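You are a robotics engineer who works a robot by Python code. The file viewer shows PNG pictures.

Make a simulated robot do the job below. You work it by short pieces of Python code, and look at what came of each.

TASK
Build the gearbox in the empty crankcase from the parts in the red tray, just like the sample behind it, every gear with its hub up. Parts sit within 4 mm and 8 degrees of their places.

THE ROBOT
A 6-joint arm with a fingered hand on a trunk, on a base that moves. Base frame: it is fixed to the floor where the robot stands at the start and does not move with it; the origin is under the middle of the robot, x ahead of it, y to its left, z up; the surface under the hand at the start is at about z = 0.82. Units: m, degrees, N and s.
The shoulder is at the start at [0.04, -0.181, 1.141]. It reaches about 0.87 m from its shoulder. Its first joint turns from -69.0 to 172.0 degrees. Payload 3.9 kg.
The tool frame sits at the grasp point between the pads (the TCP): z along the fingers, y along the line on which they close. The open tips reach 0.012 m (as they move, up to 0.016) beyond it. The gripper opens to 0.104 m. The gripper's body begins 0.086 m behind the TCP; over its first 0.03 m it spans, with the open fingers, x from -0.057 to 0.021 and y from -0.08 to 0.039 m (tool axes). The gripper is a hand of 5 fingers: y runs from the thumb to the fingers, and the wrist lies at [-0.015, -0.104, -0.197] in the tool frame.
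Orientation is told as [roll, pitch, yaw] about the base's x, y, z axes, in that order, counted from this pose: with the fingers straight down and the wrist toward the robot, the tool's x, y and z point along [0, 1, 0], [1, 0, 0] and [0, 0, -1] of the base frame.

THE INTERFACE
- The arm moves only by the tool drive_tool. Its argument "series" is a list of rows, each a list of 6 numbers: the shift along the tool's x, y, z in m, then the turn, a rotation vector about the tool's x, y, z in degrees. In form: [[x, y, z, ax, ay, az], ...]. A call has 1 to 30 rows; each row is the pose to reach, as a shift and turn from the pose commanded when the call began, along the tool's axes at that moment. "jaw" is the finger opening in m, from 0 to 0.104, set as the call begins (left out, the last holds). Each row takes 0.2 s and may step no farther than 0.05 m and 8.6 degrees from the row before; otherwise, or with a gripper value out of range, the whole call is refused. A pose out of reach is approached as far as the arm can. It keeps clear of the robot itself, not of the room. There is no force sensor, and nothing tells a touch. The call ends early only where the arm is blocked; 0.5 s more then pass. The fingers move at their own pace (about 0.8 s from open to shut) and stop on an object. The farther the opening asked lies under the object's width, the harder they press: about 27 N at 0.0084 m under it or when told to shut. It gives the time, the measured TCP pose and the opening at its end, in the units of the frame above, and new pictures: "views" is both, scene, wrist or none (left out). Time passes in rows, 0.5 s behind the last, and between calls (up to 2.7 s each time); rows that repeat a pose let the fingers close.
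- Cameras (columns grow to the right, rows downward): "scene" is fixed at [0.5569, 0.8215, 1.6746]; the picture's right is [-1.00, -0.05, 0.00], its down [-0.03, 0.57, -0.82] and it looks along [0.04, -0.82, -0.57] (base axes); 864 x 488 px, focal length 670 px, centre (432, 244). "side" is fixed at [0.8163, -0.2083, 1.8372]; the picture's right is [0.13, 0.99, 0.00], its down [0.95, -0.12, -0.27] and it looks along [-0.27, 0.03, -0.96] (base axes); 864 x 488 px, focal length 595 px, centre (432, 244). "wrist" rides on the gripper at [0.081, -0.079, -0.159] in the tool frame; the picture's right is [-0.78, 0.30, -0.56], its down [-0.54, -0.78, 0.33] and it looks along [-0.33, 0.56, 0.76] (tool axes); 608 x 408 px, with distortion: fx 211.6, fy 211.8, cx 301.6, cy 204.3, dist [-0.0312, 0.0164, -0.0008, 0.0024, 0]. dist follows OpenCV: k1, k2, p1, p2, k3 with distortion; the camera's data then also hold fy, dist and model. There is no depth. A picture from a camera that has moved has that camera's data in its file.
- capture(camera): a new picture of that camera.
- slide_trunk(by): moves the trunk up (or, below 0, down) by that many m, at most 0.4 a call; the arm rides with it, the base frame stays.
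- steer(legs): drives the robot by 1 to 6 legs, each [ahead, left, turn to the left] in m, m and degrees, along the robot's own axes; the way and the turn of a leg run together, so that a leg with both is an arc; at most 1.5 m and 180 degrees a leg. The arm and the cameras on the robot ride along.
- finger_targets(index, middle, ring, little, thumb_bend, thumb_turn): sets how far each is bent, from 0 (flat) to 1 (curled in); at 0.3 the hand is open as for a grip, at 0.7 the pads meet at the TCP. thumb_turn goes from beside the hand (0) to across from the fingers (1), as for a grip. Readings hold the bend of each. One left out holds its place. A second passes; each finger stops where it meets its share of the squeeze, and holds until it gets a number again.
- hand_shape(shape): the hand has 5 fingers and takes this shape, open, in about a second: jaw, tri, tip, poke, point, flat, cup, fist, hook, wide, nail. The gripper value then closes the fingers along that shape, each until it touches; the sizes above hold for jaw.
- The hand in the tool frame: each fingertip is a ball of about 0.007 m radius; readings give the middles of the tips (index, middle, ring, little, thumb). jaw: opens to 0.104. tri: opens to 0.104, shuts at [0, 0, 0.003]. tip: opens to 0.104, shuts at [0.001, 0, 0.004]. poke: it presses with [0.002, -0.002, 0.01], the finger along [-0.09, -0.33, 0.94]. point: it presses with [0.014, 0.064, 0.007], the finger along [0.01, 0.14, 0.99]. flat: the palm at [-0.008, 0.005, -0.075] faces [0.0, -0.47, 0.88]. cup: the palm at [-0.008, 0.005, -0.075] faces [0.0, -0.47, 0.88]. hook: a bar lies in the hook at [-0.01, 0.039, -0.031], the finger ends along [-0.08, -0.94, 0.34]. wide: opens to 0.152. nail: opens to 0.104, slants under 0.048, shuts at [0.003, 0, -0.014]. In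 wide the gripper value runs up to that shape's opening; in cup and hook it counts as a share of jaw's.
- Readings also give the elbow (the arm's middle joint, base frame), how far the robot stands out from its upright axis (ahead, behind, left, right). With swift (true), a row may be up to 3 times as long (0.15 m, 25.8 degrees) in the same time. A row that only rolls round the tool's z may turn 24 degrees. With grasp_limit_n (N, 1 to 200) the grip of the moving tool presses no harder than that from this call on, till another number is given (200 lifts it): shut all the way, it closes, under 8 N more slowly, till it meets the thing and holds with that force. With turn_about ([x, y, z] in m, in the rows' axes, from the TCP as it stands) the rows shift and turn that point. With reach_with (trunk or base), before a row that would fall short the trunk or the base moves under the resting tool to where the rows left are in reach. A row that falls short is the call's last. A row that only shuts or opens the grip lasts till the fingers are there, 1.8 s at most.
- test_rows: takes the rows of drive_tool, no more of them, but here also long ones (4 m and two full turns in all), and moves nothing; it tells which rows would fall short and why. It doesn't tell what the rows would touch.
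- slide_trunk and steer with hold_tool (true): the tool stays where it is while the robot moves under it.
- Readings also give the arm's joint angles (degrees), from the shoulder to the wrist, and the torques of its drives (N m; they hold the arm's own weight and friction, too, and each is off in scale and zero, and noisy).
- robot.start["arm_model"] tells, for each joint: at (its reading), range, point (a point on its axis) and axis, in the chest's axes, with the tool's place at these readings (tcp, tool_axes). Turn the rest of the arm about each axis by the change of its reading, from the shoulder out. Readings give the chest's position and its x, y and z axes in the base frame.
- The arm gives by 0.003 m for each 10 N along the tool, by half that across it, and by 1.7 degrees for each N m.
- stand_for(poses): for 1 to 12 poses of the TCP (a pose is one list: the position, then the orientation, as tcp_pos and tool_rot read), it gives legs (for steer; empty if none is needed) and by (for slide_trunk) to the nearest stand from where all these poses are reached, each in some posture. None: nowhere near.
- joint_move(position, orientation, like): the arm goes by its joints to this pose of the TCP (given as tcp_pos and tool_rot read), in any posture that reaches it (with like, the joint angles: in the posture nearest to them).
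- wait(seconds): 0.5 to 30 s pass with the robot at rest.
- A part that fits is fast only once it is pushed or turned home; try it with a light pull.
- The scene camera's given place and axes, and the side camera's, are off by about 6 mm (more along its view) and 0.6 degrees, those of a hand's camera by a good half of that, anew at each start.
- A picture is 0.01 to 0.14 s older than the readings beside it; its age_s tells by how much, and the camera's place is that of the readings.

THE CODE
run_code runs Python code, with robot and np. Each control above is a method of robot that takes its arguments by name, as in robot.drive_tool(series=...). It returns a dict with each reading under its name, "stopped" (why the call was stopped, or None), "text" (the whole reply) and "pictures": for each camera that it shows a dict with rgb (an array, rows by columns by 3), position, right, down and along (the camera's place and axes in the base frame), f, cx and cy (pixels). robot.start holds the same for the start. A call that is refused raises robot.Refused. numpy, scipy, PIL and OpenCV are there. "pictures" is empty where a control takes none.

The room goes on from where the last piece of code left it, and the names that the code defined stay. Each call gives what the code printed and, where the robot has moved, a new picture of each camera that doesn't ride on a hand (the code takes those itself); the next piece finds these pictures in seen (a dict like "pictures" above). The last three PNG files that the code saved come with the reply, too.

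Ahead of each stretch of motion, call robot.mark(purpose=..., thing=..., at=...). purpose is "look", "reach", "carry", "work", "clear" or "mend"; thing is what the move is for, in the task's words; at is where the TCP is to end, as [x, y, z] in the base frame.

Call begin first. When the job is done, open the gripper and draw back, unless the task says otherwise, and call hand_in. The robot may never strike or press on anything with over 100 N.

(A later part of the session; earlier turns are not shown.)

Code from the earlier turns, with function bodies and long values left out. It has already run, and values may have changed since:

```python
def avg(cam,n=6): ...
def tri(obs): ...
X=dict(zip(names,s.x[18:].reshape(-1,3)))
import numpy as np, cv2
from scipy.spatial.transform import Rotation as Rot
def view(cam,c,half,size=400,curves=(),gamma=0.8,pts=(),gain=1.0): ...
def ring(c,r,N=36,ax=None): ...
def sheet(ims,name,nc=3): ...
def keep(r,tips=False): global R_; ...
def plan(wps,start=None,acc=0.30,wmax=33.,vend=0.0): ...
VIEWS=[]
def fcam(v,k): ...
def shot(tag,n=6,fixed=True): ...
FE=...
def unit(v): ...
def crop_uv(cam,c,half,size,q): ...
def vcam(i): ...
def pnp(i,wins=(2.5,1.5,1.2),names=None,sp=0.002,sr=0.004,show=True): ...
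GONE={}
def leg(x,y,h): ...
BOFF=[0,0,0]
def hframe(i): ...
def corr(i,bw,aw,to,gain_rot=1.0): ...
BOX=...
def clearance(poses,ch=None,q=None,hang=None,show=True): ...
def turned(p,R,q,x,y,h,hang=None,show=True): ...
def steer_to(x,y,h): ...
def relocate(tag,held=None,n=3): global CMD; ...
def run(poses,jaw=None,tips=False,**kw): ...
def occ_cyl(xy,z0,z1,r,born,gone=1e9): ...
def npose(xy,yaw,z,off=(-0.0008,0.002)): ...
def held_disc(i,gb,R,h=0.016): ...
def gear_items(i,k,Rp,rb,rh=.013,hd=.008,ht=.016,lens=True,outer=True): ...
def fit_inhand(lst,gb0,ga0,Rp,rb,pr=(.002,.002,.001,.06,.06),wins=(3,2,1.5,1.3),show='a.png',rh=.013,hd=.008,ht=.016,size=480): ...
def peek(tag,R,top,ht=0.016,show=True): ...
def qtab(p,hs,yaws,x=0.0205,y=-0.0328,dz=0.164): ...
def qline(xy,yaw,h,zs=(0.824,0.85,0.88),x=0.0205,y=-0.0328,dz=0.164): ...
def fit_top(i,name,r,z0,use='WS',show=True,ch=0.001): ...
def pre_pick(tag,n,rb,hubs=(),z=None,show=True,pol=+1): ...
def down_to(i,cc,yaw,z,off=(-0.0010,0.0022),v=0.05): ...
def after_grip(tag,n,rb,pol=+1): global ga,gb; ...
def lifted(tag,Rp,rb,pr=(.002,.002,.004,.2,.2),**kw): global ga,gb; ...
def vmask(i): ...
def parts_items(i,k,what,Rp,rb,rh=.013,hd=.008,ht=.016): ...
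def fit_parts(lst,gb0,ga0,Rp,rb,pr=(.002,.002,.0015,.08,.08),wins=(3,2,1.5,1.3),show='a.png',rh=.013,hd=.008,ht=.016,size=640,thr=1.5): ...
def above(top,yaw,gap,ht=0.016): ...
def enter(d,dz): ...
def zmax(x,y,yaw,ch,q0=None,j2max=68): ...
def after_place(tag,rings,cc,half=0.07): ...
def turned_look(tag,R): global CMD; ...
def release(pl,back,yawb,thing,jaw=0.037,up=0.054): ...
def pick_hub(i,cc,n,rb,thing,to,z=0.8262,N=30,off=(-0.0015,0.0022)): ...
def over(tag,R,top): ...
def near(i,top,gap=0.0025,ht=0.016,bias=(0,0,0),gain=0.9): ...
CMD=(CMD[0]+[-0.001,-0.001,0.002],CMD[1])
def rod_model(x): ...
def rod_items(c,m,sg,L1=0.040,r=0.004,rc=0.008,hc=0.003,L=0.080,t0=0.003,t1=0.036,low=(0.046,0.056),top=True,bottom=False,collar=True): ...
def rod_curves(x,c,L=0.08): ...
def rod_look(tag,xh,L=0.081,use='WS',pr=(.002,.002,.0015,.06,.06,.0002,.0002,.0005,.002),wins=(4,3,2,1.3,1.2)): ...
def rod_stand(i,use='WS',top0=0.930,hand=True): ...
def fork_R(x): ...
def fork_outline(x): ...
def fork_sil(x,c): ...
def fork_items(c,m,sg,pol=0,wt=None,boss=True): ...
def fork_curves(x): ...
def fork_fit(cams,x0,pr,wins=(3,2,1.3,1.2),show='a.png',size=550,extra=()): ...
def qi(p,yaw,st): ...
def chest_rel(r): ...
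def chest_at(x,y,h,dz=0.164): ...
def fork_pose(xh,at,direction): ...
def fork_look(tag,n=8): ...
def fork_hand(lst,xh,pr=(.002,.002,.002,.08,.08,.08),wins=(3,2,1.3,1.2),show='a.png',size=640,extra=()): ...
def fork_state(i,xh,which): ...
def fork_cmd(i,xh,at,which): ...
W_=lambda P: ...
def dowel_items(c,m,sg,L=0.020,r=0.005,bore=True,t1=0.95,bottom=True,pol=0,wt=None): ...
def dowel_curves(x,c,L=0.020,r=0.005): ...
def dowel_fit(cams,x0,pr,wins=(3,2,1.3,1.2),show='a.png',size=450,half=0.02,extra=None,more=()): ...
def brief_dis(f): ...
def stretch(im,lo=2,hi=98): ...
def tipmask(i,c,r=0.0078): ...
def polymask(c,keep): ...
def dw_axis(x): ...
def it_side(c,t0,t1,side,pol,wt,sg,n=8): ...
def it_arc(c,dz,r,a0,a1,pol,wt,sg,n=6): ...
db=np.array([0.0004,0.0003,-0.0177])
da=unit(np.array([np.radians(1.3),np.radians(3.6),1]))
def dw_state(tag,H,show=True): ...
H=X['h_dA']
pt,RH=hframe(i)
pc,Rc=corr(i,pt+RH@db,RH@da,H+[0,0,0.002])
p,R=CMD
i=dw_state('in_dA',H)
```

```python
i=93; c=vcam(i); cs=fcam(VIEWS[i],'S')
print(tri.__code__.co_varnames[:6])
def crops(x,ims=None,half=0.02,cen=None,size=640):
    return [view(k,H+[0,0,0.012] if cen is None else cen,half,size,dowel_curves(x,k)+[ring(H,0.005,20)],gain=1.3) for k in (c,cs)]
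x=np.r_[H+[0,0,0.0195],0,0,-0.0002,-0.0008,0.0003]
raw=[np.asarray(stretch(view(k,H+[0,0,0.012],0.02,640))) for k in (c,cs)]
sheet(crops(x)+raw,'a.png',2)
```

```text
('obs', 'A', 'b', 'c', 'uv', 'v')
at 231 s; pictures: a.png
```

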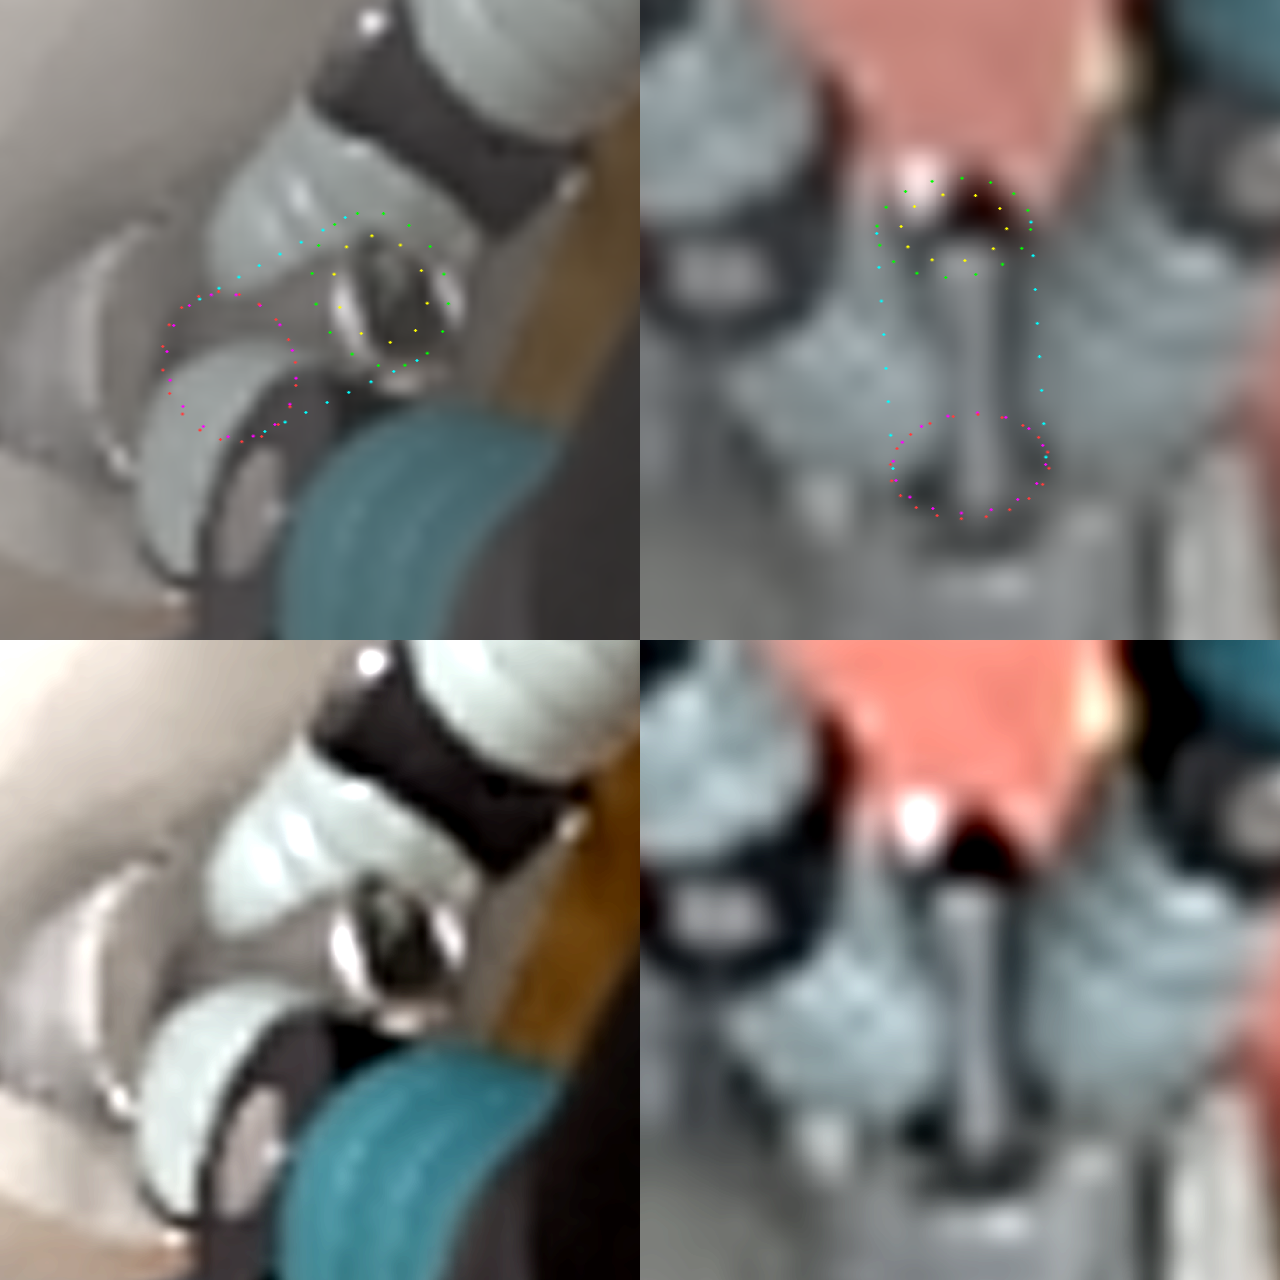

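```python
v=VIEWS[93]; W93=avg('wrist',40); S93=avg('scene',40)
v['W']['fl']=W93['fl'].astype(np.float32); v['S']=S93
c=vcam(93); cs=fcam(v,'S')
def st2(k,cen,half,size,lo,hi,curves=()):
    a=view(k,cen,half,size,gamma=1.0).astype(float); b=view(k,cen,half,size,curves,gamma=1.0).astype(float)
    o=np.clip((a-lo)/(hi-lo)*255,0,255); m=np.abs(a-b).sum(-1)>20; o[m]=b[m]; return o.astype(np.uint8)
rg=[ring(H,0.005,16)]
sheet([st2(vcam(j),H+[0,0,0.004],0.013,480,50,130,rg) for j in (91,92,93)]+[st2(fcam(VIEWS[j],'S'),H+[0,0,0.004],0.013,480,30,150,rg) for j in (91,92,93)],'a.png',3)
```

```text
at 231 s; pictures: a.png
```

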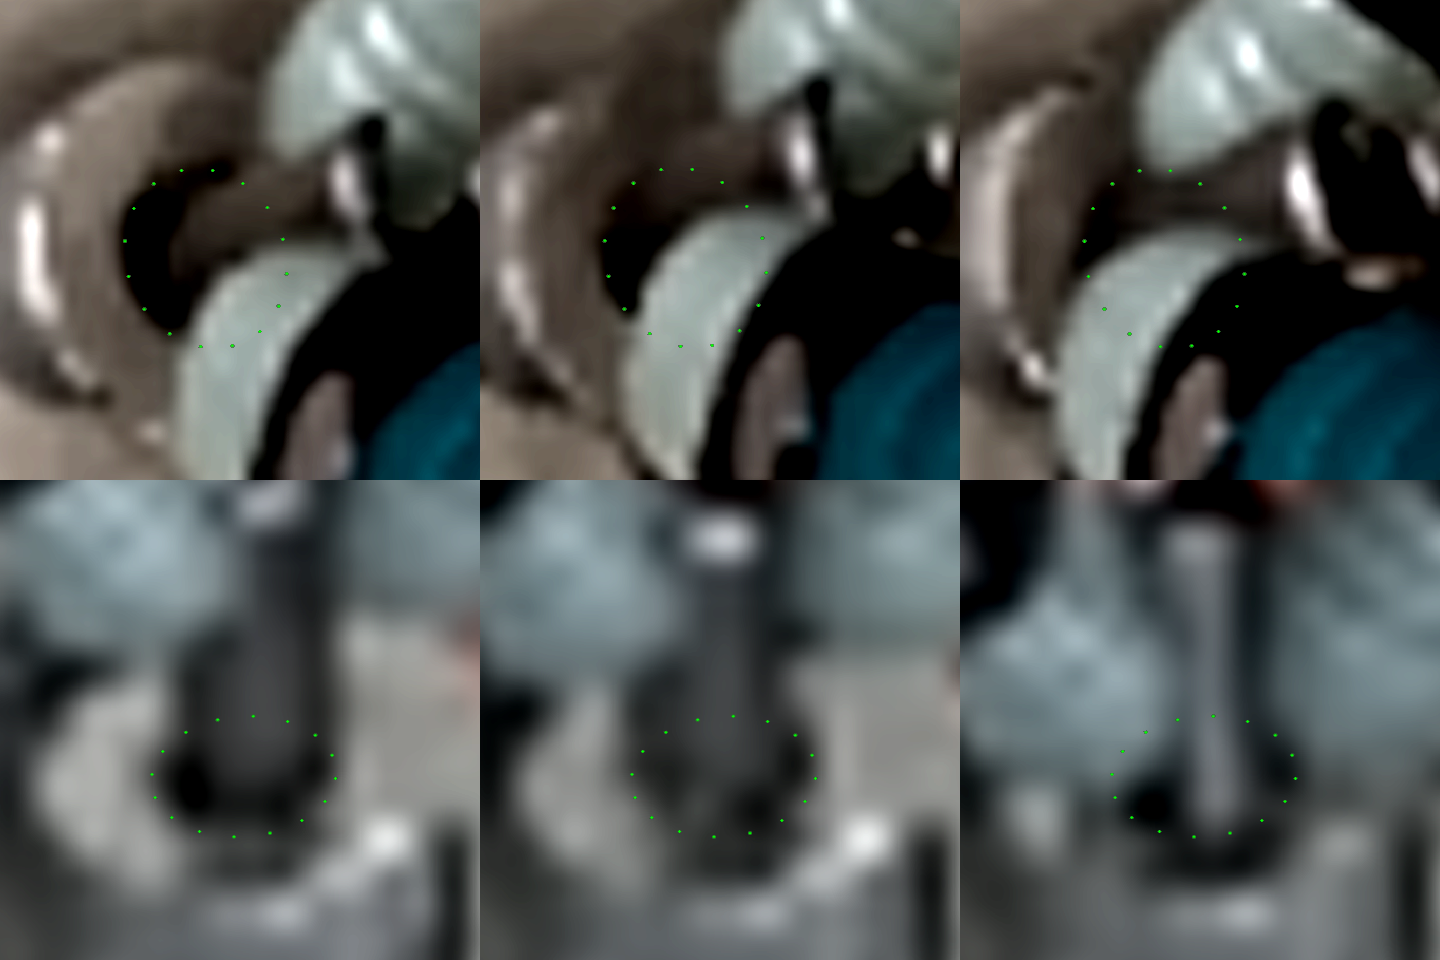

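```python
robot.mark(purpose='mend',thing='far dowel',at=[0.6952,-0.1017,0.8892])
p,R=CMD
run([(p+[0.0003,-0.0004,0.0],R),(p+[0.0006,-0.0008,-0.0003],R),(p+[0.0006,-0.0008,-0.001],R),(p+[0.0006,-0.0008,-0.0017],R)],tips=True)
i=dw_state('in_dA2',H)
x=np.r_[H+[0,0,0.0195],0,0,-0.0002,-0.0008,0.0003]
ims=[]
for j in (i-1,i):
    ims+=[view(k,H+[0,0,0.012],0.018,560,dowel_curves(x,k)+[ring(H,0.005,20)],gain=1.3) for k in (vcam(j),fcam(VIEWS[j],'S'))]
sheet(ims,'a.png',2)
```

```text
t 232.2 tcp [0.6949, -0.102, 0.8914] [3.8, -1.6, 5.3] w 0.0022 stop None q [-1.6, 41.6, 96.9, 10.8, -68.8, 60.5] base [0.0215, -0.1565, 55.0] chest z 1.3085
bend [0.7, 0.99, 1.0, 1.0, 0.68, 1.0] tips [[0.0005, 0.0054, 0.0037], [-0.0087, -0.0014, -0.0569], [-0.0253, -0.0048, -0.0641], [-0.0371, -0.0055, -0.0686], [0.0, -0.0081, 0.0021]]
  off cmd mm [ 0.9 -0.9  2.7] deg [ 0.1  -0.25  0.35]
  view 94 in_dA2 settled [ 0.6958 -0.0993  0.8897] [ 3.75 -1.48  5.17] off cmd mm [1.8 1.8 1. ]
  pnp 94 mm [-0.67 -1.97  0.95] deg [-0.02 -0.04  0.01] sd [0.08 0.15 0.09] {'h_kick': (32, 0.07), 'h_drum': (32, 0.06), 'h_dB': (32, 0.08), 'gold': (32, 0.21), 'ringA': (32, 0.08), 'ringB': (17, 0.1), 's3b': (12, 0.13)}
  real [ 0.6951 -0.1013  0.8907] -cmd [ 1.1 -0.2  2. ] bottom-hole [ 0.23 -0.2  -5.96] axis [-0.2 -0.1] torq [7.4, 10.63, -0.63, 3.87, -0.71, -0.03, -0.07]
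at 232 s; pictures: scene, side, a.png
```

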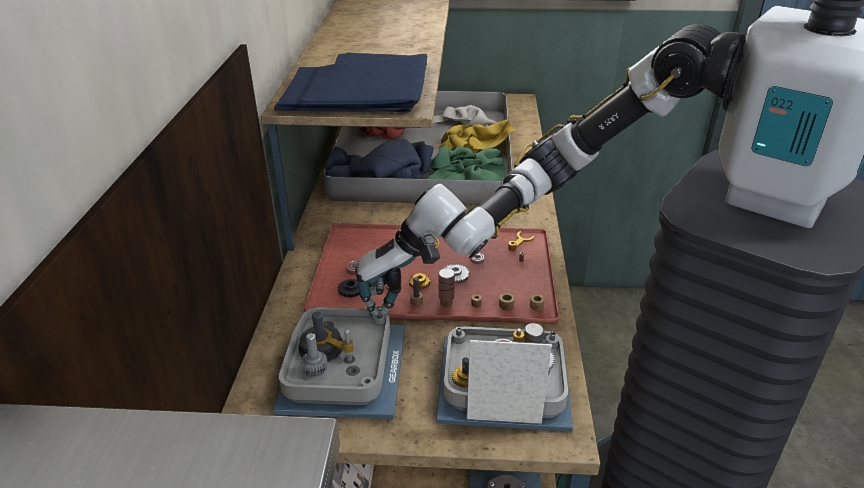

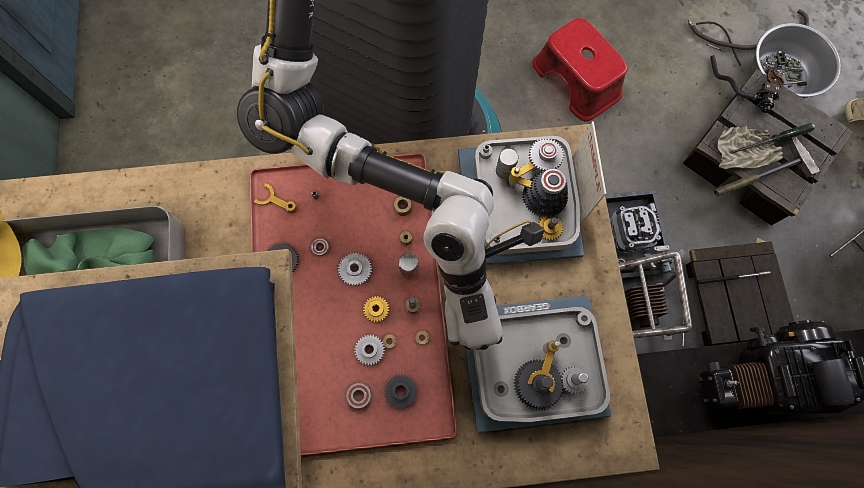

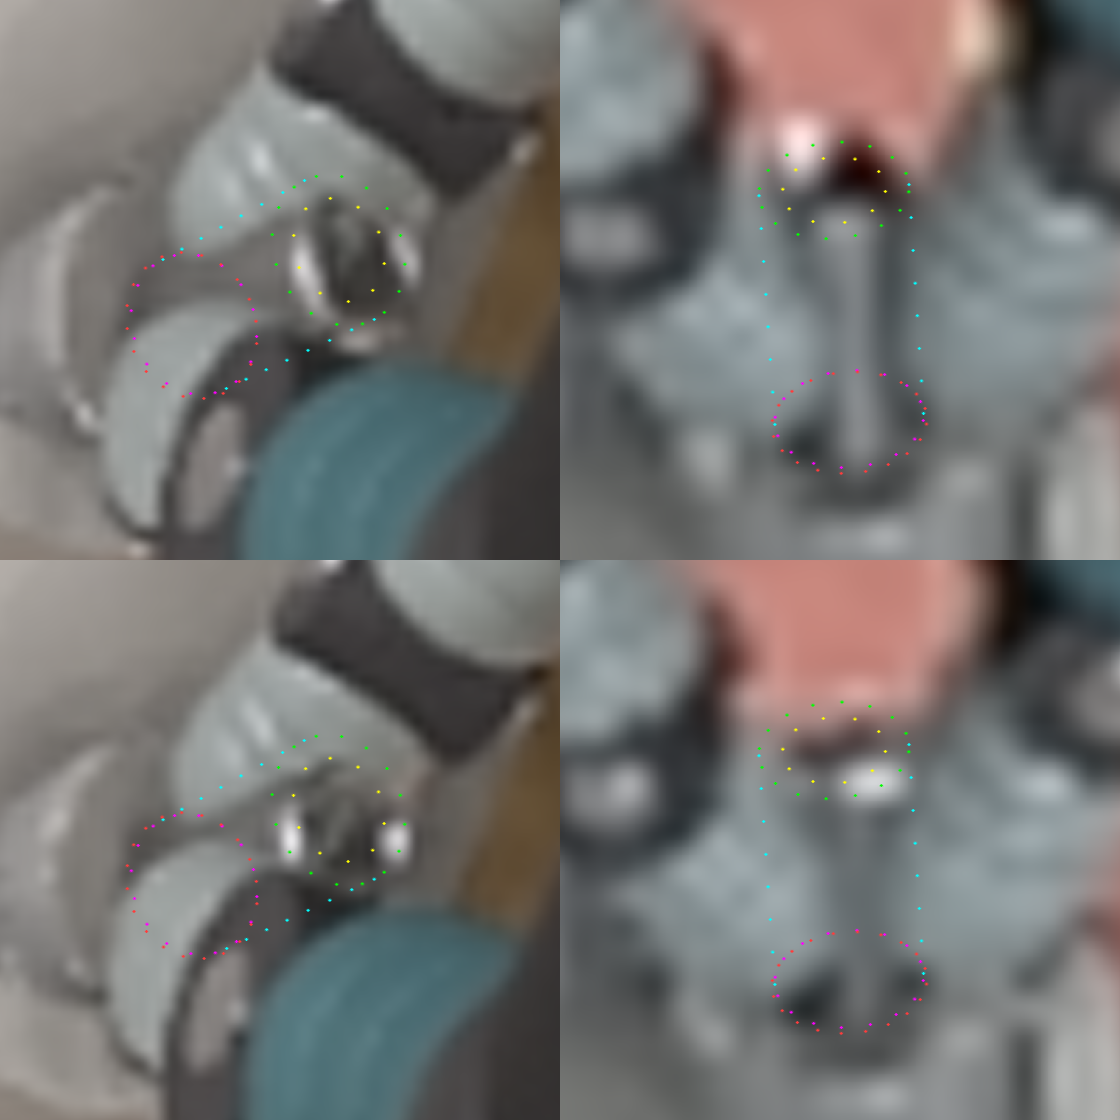

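```python
from scipy.optimize import least_squares
def crop_to_uv(k,cen,half,size,q): return crop_uv(k,cen,half,size,q)
cen=H+[0,0,0.012]
for j,qw,qs_ in ((93,(353,268),(836-560,178)),(94,(343,276),(848-560,197))):
    cw=vcam(j); cs=fcam(VIEWS[j],'S')
    a=np.array(crop_uv(cw,cen,0.018,560,qw)).ravel(); b=np.array(crop_uv(cs,cen,0.018,560,qs_)).ravel()
    s=least_squares(lambda P:np.r_[cw.proj(P[None])[0]-a,0.7*(cs.proj(P[None])[0]-b)],H+[0,0,0.02],x_scale=0.001)
    print(j,np.round((s.x-H)*1000,2),np.round(s.fun,2))
    pt,RH=hframe(j); print('  tips',np.round((VIEWS[j]['tips'][[0,4]]@vcam(j).tcp[1].T+pt-H)*1000,1).tolist())
v=VIEWS[94]; v['W']['fl']=avg('wrist',40)['fl'].astype(np.float32); v['S']=avg('scene',40)
sheet([np.asarray(stretch(view(k,H+[0,0,0.012],0.016,700),0.5,99.7)) for k in (vcam(94),fcam(v,'S'))],'a.png',2)
print(FE['h_in'],FE['h_out'],FE['h_rod'],FE['h_kick'],FE['h_dB'])
```

```text
93 [-0.15 -1.58 18.92] [ 0.03 -0.02  0.09  0.08]
  tips [[6.3, 0.9, 8.0], [-9.7, -2.7, 9.7]]
94 [-0.47 -1.58 17.84] [-0.03  0.02 -0.07 -0.06]
  tips [[4.9, -0.5, 8.1], [-8.5, -2.3, 9.4]]
[(np.float64(0.013458107742403651), 1, None, None)] [(np.float64(0.01493345044507269), 1, None, None)] [(np.float64(0.01001286705688738), 1, None, None)] [(np.float64(0.011958401860175745), 1, None, None)] [(np.float64(0.005090112169517522), 1, None, None)]
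at 232 s; pictures: a.png
```

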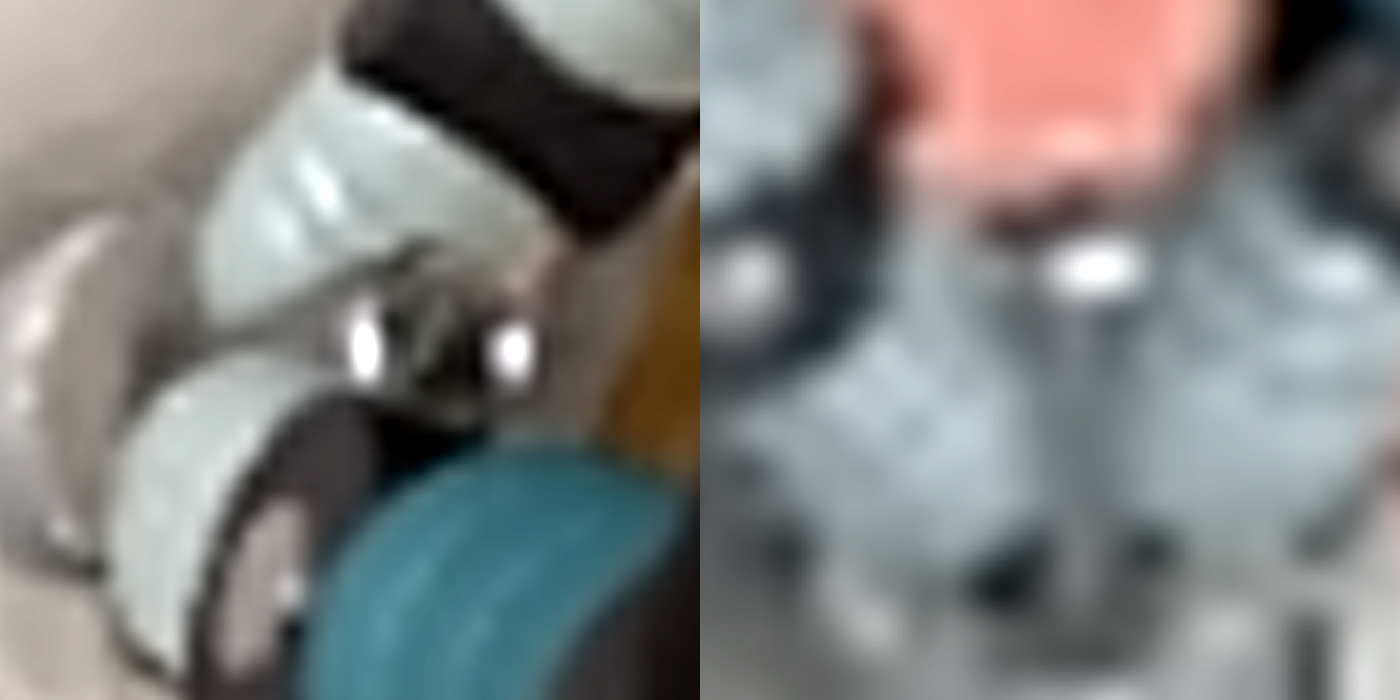

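```python
p,R=CMD
run([(p+[0.0002,0.0007,0.0005],R)])
robot.mark(purpose='clear',thing='far dowel',at=[0.695,-0.1,0.93])
p,R=CMD
run([(p,R)]*2,jaw=0.016,tips=True)
i=dw_state('rel_dA',H)
x=np.r_[H+[0,0,0.0105],0,0,-0.0002,-0.0095,0.0003]
sheet([view(k,H+[0,0,0.008],0.022,640,dowel_curves(x,k),gain=1.3) for k in (vcam(i),fcam(VIEWS[i],'S'))],'a.png',2)
```

```text
t 232.5 tcp [0.695, -0.102, 0.8914] [3.8, -1.6, 5.3] w 0.0022 stop None q [-1.6, 41.6, 96.9, 10.8, -68.7, 60.5] base [0.0215, -0.1565, 55.0] chest z 1.3084
  off cmd mm [ 0.8 -1.6  2.2] deg [ 0.1  -0.25  0.35]
t 234.0 tcp [0.6945, -0.102, 0.8904] [3.7, -1.4, 5.1] w 0.0179 stop None q [-1.4, 41.3, 96.7, 10.7, -68.9, 60.3] base [0.0215, -0.1565, 55.0] chest z 1.3084
bend [0.63, 0.93, 0.95, 0.96, 0.63, 1.0] tips [[-0.0002, 0.0158, 0.0035], [-0.0081, -0.0037, -0.0487], [-0.0249, -0.0064, -0.0563], [-0.0371, -0.0081, -0.0618], [-0.0002, -0.0183, 0.0031]]
  off cmd mm [ 0.3 -1.6  1.2] deg [-0.02 -0.06  0.14]
  view 95 rel_dA settled [ 0.6949 -0.1019  0.8885] [ 3.7  -1.32  5.13] off cmd mm [ 0.7 -1.5 -0.7]
  pnp 95 mm [-0.18  0.63  0.79] deg [-0.01 -0.01  0.02] sd [0.08 0.16 0.09] {'h_kick': (32, 0.07), 'h_drum': (32, 0.1), 'h_dB': (32, 0.09), 'gold': (32, 0.25), 'ringA': (32, 0.08), 'ringB': (16, 0.1), 's3b': (11, 0.17)}
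  real [ 0.6947 -0.1013  0.8893] -cmd [ 0.5 -0.9  0. ] bottom-hole [-0.21 -0.24 -7.39] axis [-0.  -0.1] torq [9.06, 11.9, -0.65, 5.54, -1.22, 0.48, 0.06]
at 234 s; pictures: scene, side, a.png
```

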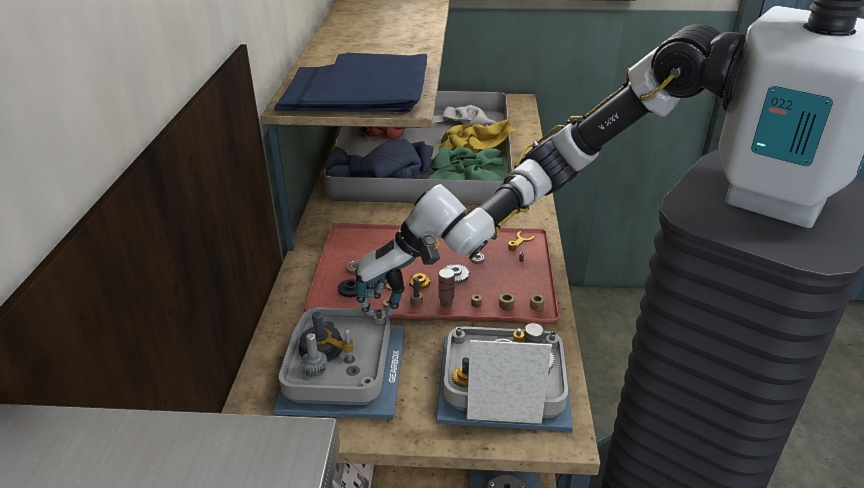

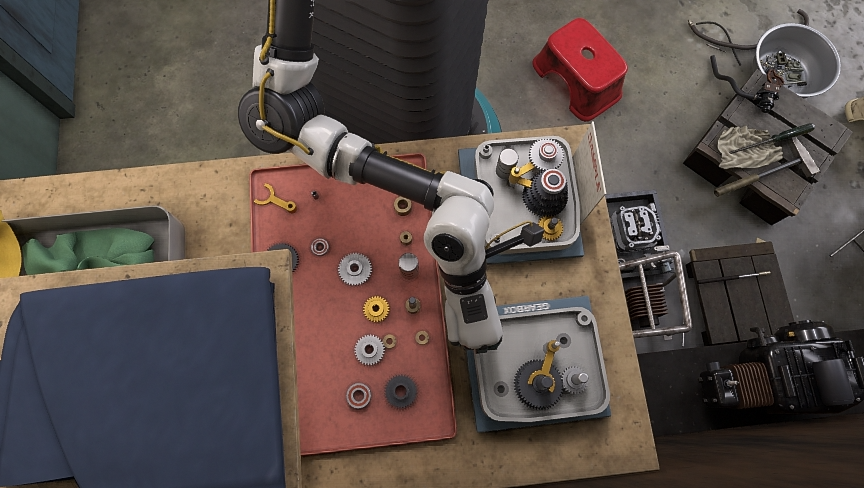

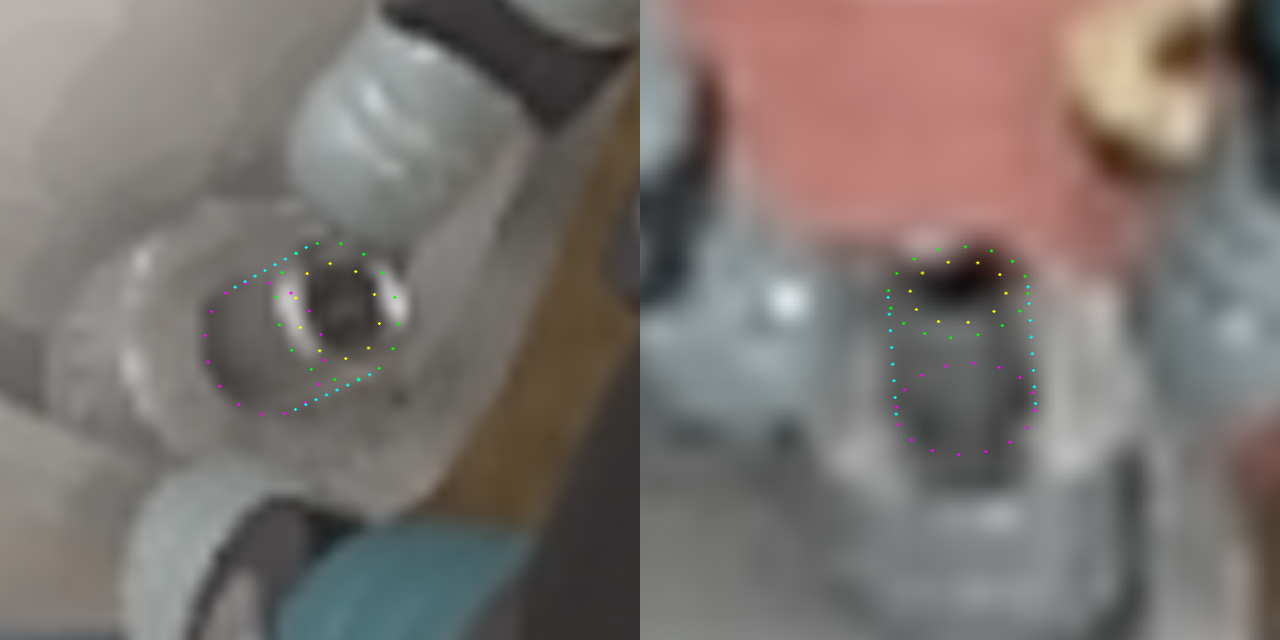

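```python
GONE['h_dA']=93; occ_cyl(H[:2],0.879,0.891,0.0055,95)
print(X['d3'],BOFF)
for h in (20,22,24,26):
    print(h,[ (yw,qi(np.r_[X['d3'][:2],0.826],yw,(0.0205,-0.0328,h,0.164)),qi(np.r_[X['d3'][:2],0.94],yw,(0.0205,-0.0328,h,0.164))) for yw in (-45,-55)])
def pre_steer(p,yaw,x,y,h):
    bx,by,bh=R_['robot x, y, heading']
    Rz=Rot.from_euler('z',bh-h,degrees=True).as_matrix()
    return np.r_[bx,by,0]+Rz@(np.array(p)-[x,y,0]), yaw+bh-h
pp,yw=pre_steer([0.53,-0.42,0.93],-50,0.0205,-0.0328,24); print(pp,yw)
p,R=CMD
P=plan([(p+[0,0,0.04],R,0.1,0.012),(pp,yw,0.15)])
q=clearance(P)
turned(P[-1][0],P[-1][1],q,0.0205,-0.0328,24);
print(leg(0.0205,-0.0328,24))
```

```text
[ 0.5256 -0.4268  0.8387] [0, 0, 0]
20 [(-45, [-15, 43, 95, 5, -68, 80], None), (-55, [-10, 39, 93, 2, -76, 85], [-23, 68, 113, 24, -83, 103])]
22 [(-45, [-19, 47, 97, 7, -67, 85], None), (-55, [-15, 43, 95, 4, -75, 89], None)]
24 [(-45, [-24, 51, 98, 9, -66, 91], None), (-55, [-19, 47, 96, 7, -74, 94], None)]
26 [(-45, [-30, 56, 99, 10, -64, 98], None), (-55, [-24, 51, 98, 10, -73, 100], None)]
[ 0.6576 -0.226   0.93  ] -19.0
rows 8 err 0.0342 qmin [-46.  42.  97.  11. -76.  60.] qmax [ -1.  91. 115.  33. -63. 127.] qend [-46.  91. 115.  33. -67. 127.] near {}
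turn -> [ 0.53 -0.42  0.93] [  0.   0. -50.] near {}
[0.0789, 0.0973, -31.0]
at 234 s; pictures: none, as the robot has not moved
```

```python
p,R=CMD
for tgt,yw in (((0.70,-0.09,0.945),0),((0.705,-0.07,0.95),-5)):
  for h in (22,):
    P=plan([(p+[0,0,0.03],R,0.1,0.012),(np.array(tgt),yw,0.12)])
    q=clearance(P)
    pp,RR,ch=turned(P[-1][0],P[-1][1],q,0.0205,-0.0328,h)
    t=npose(X['d3'],-50,0.848)
    P2=plan([(t+[0.03,0.03,0.045],-48,0.15,0.02),(t,-50,0.08)],start=(pp,RR))
    clearance(P2+[(t-[0,0,0.022],P2[-1][1])],ch=ch,q=q)
print(BOX['shelf'])
for k in ('d3','bS','s4','gold','fk1'): print(k,X[k])
```

```text
rows 5 err 0.0 qmin [ -1.  39.  96.   9. -84.  58.] qmax [  8.  43.  99.  13. -69.  61.] qend [  8.  39.  98.   9. -84.  58.] near {}
turn -> [ 0.626 -0.347  0.945] [  0.   0. -33.] near {'shelf': (0.02, 1.0, 7), 'bracket': (0.029, 1.0, 6)}
rows 10 err 0.0 qmin [-19.  40.  96.   5. -84.  59.] qmax [  7.  49. 103.   9. -72.  89.] qend [-16.  44.  96.   5. -72.  87.] near {'shelf': (0.026, 0, 7), 'bracket': (0.034, 0, 6), 'table': (0.016, 9, 3)}
rows 5 err 0.0 qmin [ -1.  33.  93.   2. -88.  57.] qmax [ 15.  43.  99.  13. -70.  61.] qend [ 15.  33.  93.   2. -88.  57.] near {}
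turn -> [ 0.641 -0.333  0.95 ] [  0.   0. -38.] near {'shelf': (0.015, 1.0, 7), 'bracket': (0.027, 1.0, 6)}
rows 11 err 0.0 qmin [-19.  34.  94.   2. -88.  58.] qmax [ 14.  49. 103.   9. -72.  89.] qend [-16.  44.  96.   5. -72.  87.] near {'shelf': (0.018, 0, 7), 'bracket': (0.029, 0, 6), 'table': (0.016, 10, 3)}
([0.603, -1.6, 1.138], [0.96, -0.338, 1.205])
d3 [ 0.5256 -0.4268  0.8387]
bS [ 0.5106 -0.3569  0.8313]
s4 [ 0.5572 -0.2995  0.8387]
gold [ 0.6317 -0.2702  0.8387]
fk1 [ 0.4316 -0.4015  0.8385]
at 234 s; pictures: none, as the robot has not moved
```

```python
p,R=CMD
for tgt,yw in (((0.68,-0.05,0.94),5),((0.675,-0.03,0.94),5),((0.68,-0.07,0.93),5),((0.67,-0.05,0.93),0)):
    h=22
    P=plan([(p+[0,0,0.028],R,0.1,0.012),(np.array(tgt),yw,0.12)])
    q=clearance(P)
    pp,RR,ch=turned(P[-1][0],P[-1][1],q,0.0205,-0.0328,h)
    t=npose(X['d3'],-50,0.848)
    P2=plan([(t+[0.025,0.03,0.04],-48,0.15,0.02),(t,-50,0.08)],start=(pp,RR))
    clearance(P2+[(t-[0,0,0.022],P2[-1][1])],ch=ch,q=q); print()
```

```text
rows 6 err 0.0 qmin [ -1.  32.  96.   4. -85.  51.] qmax [ 12.  43.  99.  13. -69.  61.] qend [ 12.  32.  97.   4. -85.  51.] near {}
turn -> [ 0.631 -0.302  0.94 ] [  0.   0. -28.] near {'shelf': (0.038, 1.0, 7)}
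rows 11 err 0.0 qmin [-19.  33.  96.   4. -85.  52.] qmax [ 11.  49. 103.   9. -72.  89.] qend [-16.  44.  96.   5. -72.  87.] near {'shelf': (0.039, 0, 7), 'table': (0.016, 10, 3)}

rows 6 err 0.0 qmin [ -1.  28.  95.  -0. -86.  49.] qmax [ 15.  43.  99.  13. -70.  61.] qend [ 15.  28.  95.  -0. -86.  49.] near {}
turn -> [ 0.637 -0.283  0.94 ] [  0.   0. -28.] near {}
rows 12 err 0.0 qmin [-19.  28.  96.   0. -86.  50.] qmax [ 14.  49. 103.   9. -72.  89.] qend [-16.  44.  96.   5. -72.  87.] near {'table': (0.016, 11, 3)}

rows 5 err 0.0 qmin [ -1.  35.  96.   6. -82.  53.] qmax [  8.  43.  99.  13. -69.  61.] qend [  8.  35.  99.   6. -82.  53.] near {}
turn -> [ 0.62  -0.319  0.93 ] [  0.   0. -28.] near {}
rows 10 err 0.0 qmin [-19.  36.  96.   5. -82.  55.] qmax [  6.  49. 103.   9. -72.  89.] qend [-16.  44.  96.   5. -72.  87.] near {'table': (0.016, 9, 3)}

rows 6 err 0.0 qmin [ -1.  29.  96.  -1. -87.  54.] qmax [ 12.  43.  99.  13. -69.  61.] qend [ 12.  29.  97.  -1. -87.  54.] near {}
turn -> [ 0.622 -0.297  0.93 ] [  0.   0. -33.] near {}
rows 11 err 0.0 qmin [-19.  30.  96.  -1. -87.  56.] qmax [ 11.  49. 103.   9. -72.  89.] qend [-16.  44.  96.   5. -72.  87.] near {'table': (0.016, 10, 3)}
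at 234 s; pictures: none, as the robot has not moved
```

```python
p,R=CMD
run(plan([(p+[0,0,0.028],R,0.1,0.01),(np.array([0.682,-0.072,0.935]),5,0.12)]))
robot.mark(purpose='reach',thing='third dark gear',at=[0.5256,-0.4268,0.826])
steer_to(0.0205,-0.0328,22)
keep(robot.hand_shape(shape='nail'),True)
i=relocate('after_steer',n=6); pnp(i)
```

```text
t 235.6 tcp [0.6835, -0.073, 0.9368] [0.3, 0.3, 5.1] w 0.0159 stop None q [7.3, 37.3, 100.3, 8.4, -83.3, 53.9] base [0.0215, -0.1565, 55.0] chest z 1.3084
  off cmd mm [ 1.5 -1.   1.8] deg [0.27 0.33 0.1 ]
t 237.7 tcp [0.6229, -0.3281, 0.9358] [0.3, 0.3, -28.1] w 0.0159 stop None q [7.3, 37.4, 100.2, 8.5, -83.2, 54.0] base [0.0224, -0.0368, 21.7] chest z 1.3083
t 238.6 tcp [0.6226, -0.3266, 0.9369] [0.3, 0.2, -28.0] w 0.0952 stop None q [7.3, 37.2, 100.3, 8.4, -83.3, 53.9] base [0.0224, -0.0368, 21.7] chest z 1.3075
bend [0.31, 0.93, 0.95, 0.96, 0.35, 0.98] tips [[0.0, 0.0557, 0.0027], [-0.0085, -0.0031, -0.0463], [-0.0248, -0.0069, -0.0545], [-0.0371, -0.0081, -0.0618], [-0.0005, -0.0592, 0.0019]]
  view 96 after_steer settled [ 0.6235 -0.3268  0.9357] [  0.25   0.33 -28.13] off cmd mm [ 0.6  1.3 -0.1]
  located [ 0.623  -0.3263  0.9359] [  0.25   0.39 -28.12]
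  pnp 96 mm [-0.48  0.49  0.26] deg [0.03 0.05 0.01] sd [0.15 0.18 0.13] {'d3': (32, 0.07), 'd4': (23, 0.2), 's4': (32, 0.16), 'gold': (32, 0.19), 'ringA': (32, 0.13), 'ringB': (32, 0.16), 'bL': (32, 0.51), 's3b': (32, 0.23)}
at 240 s; pictures: scene, side
```

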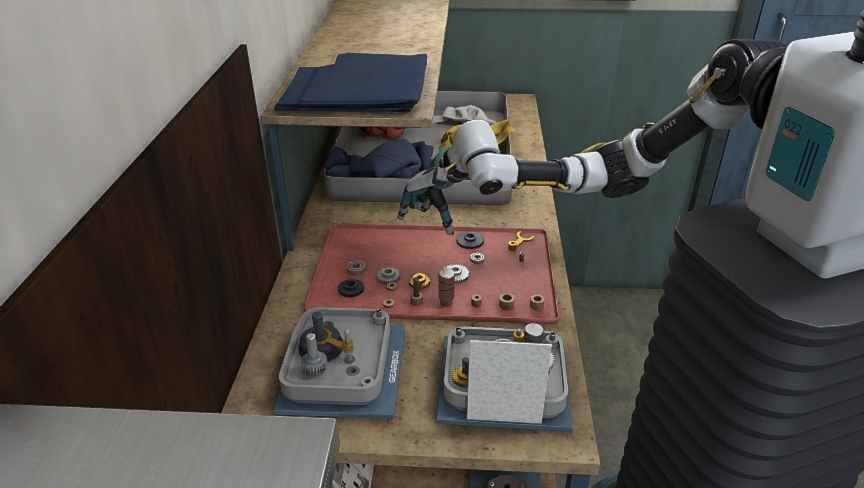

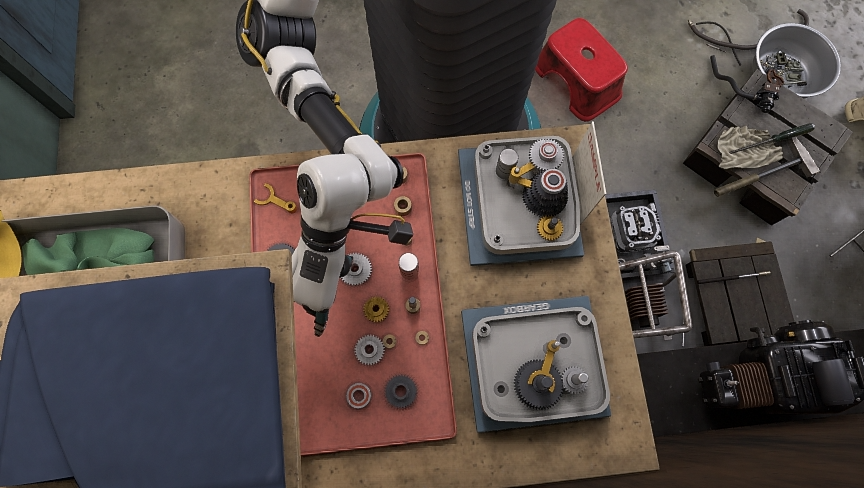

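```python
yaw=-50
t=npose(X['d3'],yaw,0.848)
P2=plan([(t+[0.012,0.013,0.036],-48,0.15,0.02),(t,yaw,0.07)])
clearance(P2+[(t-[0,0,0.022],P2[-1][1])])
run(P2,jaw=0.037,grasp_limit_n=30,tips=True)
i,cc=pre_pick('pre_d3','d3',0.0091,((0.013,0.0),(0.013,0.008),(0.0315,0.008)))
```

```text
rows 10 err 0.0 qmin [-19.  38.  96.   5. -83.  55.] qmax [  7.  52. 105.  12. -72.  89.] qend [-17.  44.  96.   5. -72.  87.] near {'shelf': (0.036, 0, 7), 'table': (0.016, 9, 3)}
t 244.0 tcp [0.5216, -0.4297, 0.848] [0.1, -0.1, -50.0] w 0.0376 stop None q [-20.2, 49.3, 101.8, 8.3, -74.4, 90.6] base [0.0224, -0.0368, 21.7] chest z 1.307
bend [0.66, 0.93, 0.95, 0.96, 0.45, 1.0] tips [[0.002, 0.0265, -0.0138], [-0.0091, -0.0027, -0.0473], [-0.0248, -0.0069, -0.0545], [-0.0354, -0.0081, -0.0617], [0.0024, -0.0275, -0.014]]
  off cmd mm [-2.9 -1.   0. ] deg [-0.01 -0.14  0.  ]
  view 97 pre_d3 settled [ 0.523  -0.4318  0.8465] [  0.06   0.05 -50.12] off cmd mm [-1.5 -3.2 -1.5]
  pnp 97 mm [-0.4   1.94  0.07] deg [-0.15 -0.01  0.06] sd [0.1  0.1  0.18] {'d3': (23, 0.14), 's4': (32, 0.24), 'fk1': (32, 0.21)}
  real [ 0.5226 -0.4299  0.8466] -cmd [-1.9 -1.2 -1.4] part [ 0.5256 -0.4266  0.8387] vs X mm [0.06 0.12 0.  ] r 0.0092 [(35, 0.12)] in hand [-0.6  4.4 -7.9]
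at 244 s; pictures: scene, side, a.png
```

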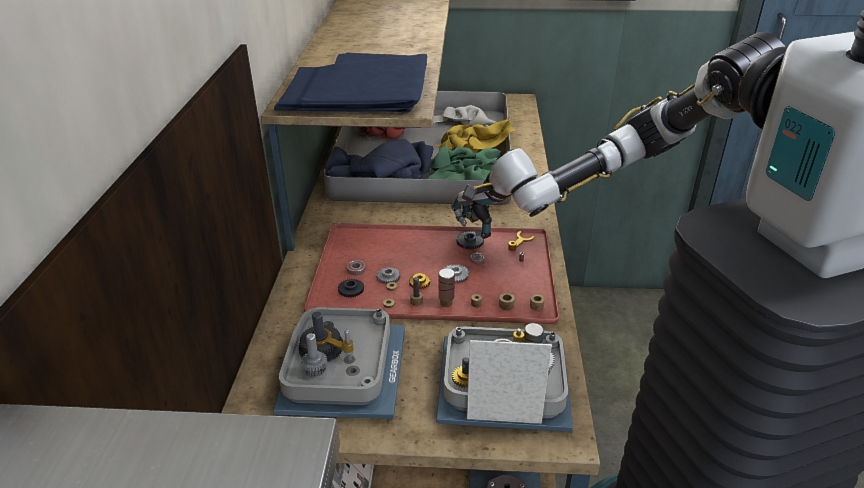

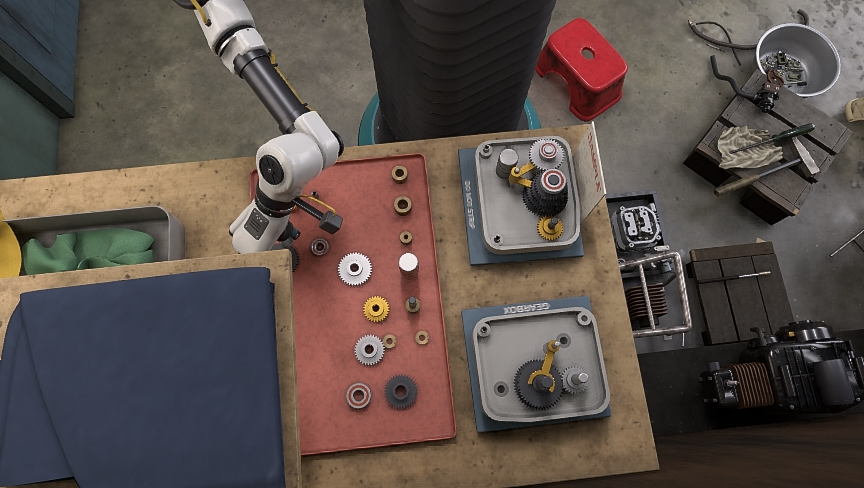

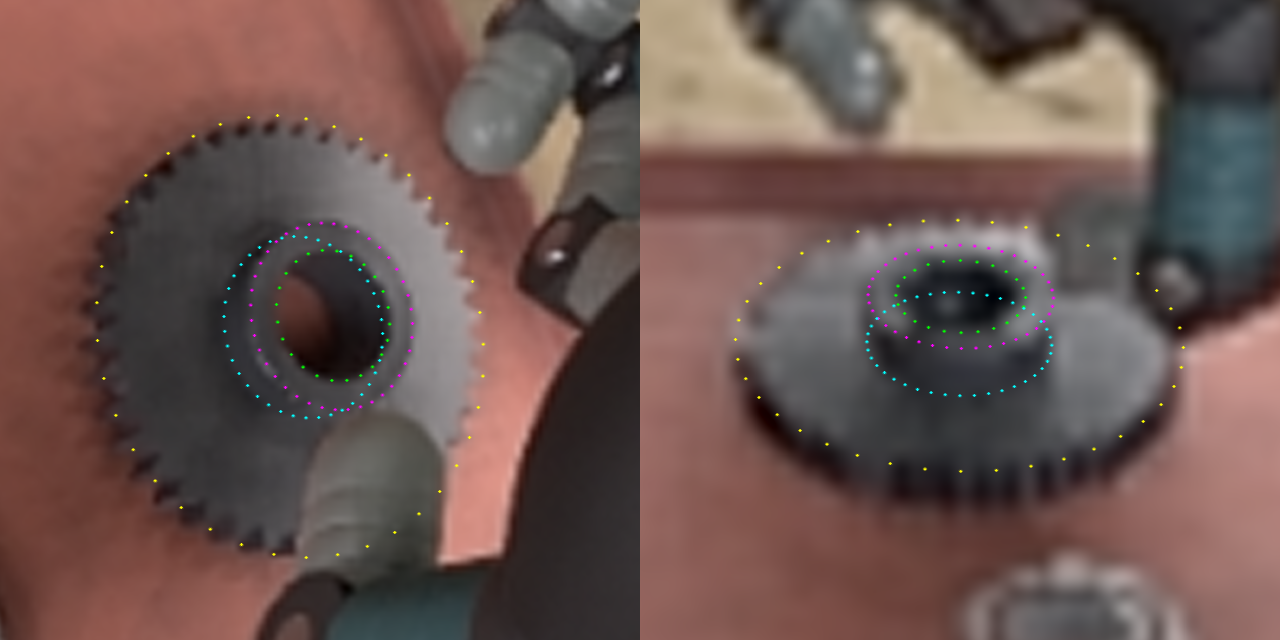

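```python
i=pick_hub(i,cc,'d3',0.0091,'third dark gear',[0.7905,-0.0259,0.915])
```

```text
t 245.0 tcp [0.5258, -0.4291, 0.8284] [0.1, 0.0, -50.0] w 0.0376 stop None q [-16.9, 44.3, 97.5, 4.8, -72.7, 87.0] base [0.0224, -0.0369, 21.7] chest z 1.307
  off cmd mm [-1.  -1.1  0.8] deg [ 0.06 -0.08 -0.  ]
t 246.9 tcp [0.5262, -0.4282, 0.8289] [0.1, -0.1, -50.0] w 0.0205 stop None q [-17.0, 44.4, 97.6, 4.9, -72.7, 87.1] base [0.0224, -0.0368, 21.7] chest z 1.307
bend [0.72, 0.99, 1.0, 1.0, 0.5, 1.0] tips [[0.0032, 0.0179, -0.013], [-0.0085, -0.0035, -0.0559], [-0.0246, -0.0059, -0.0627], [-0.0361, -0.0077, -0.0685], [0.0037, -0.0179, -0.0153]]
  view 98 grip_d3 settled [ 0.5251 -0.4289  0.8283] [  0.1    0.05 -50.03] off cmd mm [-1.7 -0.9  0.7]
  real [ 0.5259 -0.4276  0.8269] -cmd [-0.9  0.4 -0.7] moved [0.8 0.5 0. ] [(24, 0.3)] in hand [-0.7  1.2 11.8] tips z [0.8399 0.8422] radial [0.0187 0.0174] torq [5.22, 10.8, -0.52, 4.15, -1.29, 0.06, 0.06]
t 248.4 tcp [0.525, -0.4282, 0.85] [0.1, -0.1, -50.0] w 0.0203 stop None q [-19.0, 48.7, 101.5, 8.1, -75.0, 89.7] base [0.0224, -0.0368, 21.7] chest z 1.307
bend [0.72, 1.0, 1.0, 1.0, 0.5, 1.0] tips [[0.0033, 0.0167, -0.0139], [-0.0087, -0.0027, -0.0594], [-0.0244, -0.0036, -0.0663], [-0.038, -0.005, -0.0705], [0.0034, -0.0189, -0.0145]]
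  off cmd mm [-1.8 -0.2  0.4] deg [-0.01 -0.14  0.  ]
  view 99 lift_d3 settled [ 0.5256 -0.4295  0.8469] [ -0.02  -0.09 -50.07] off cmd mm [-1.2 -1.5 -2.7]
  real [ 0.5264 -0.4278  0.8478] torq [5.76, 12.79, -0.64, 4.81, -1.56, 0.14, 0.1]
at 248 s; pictures: scene, side, a.png, b.png
```

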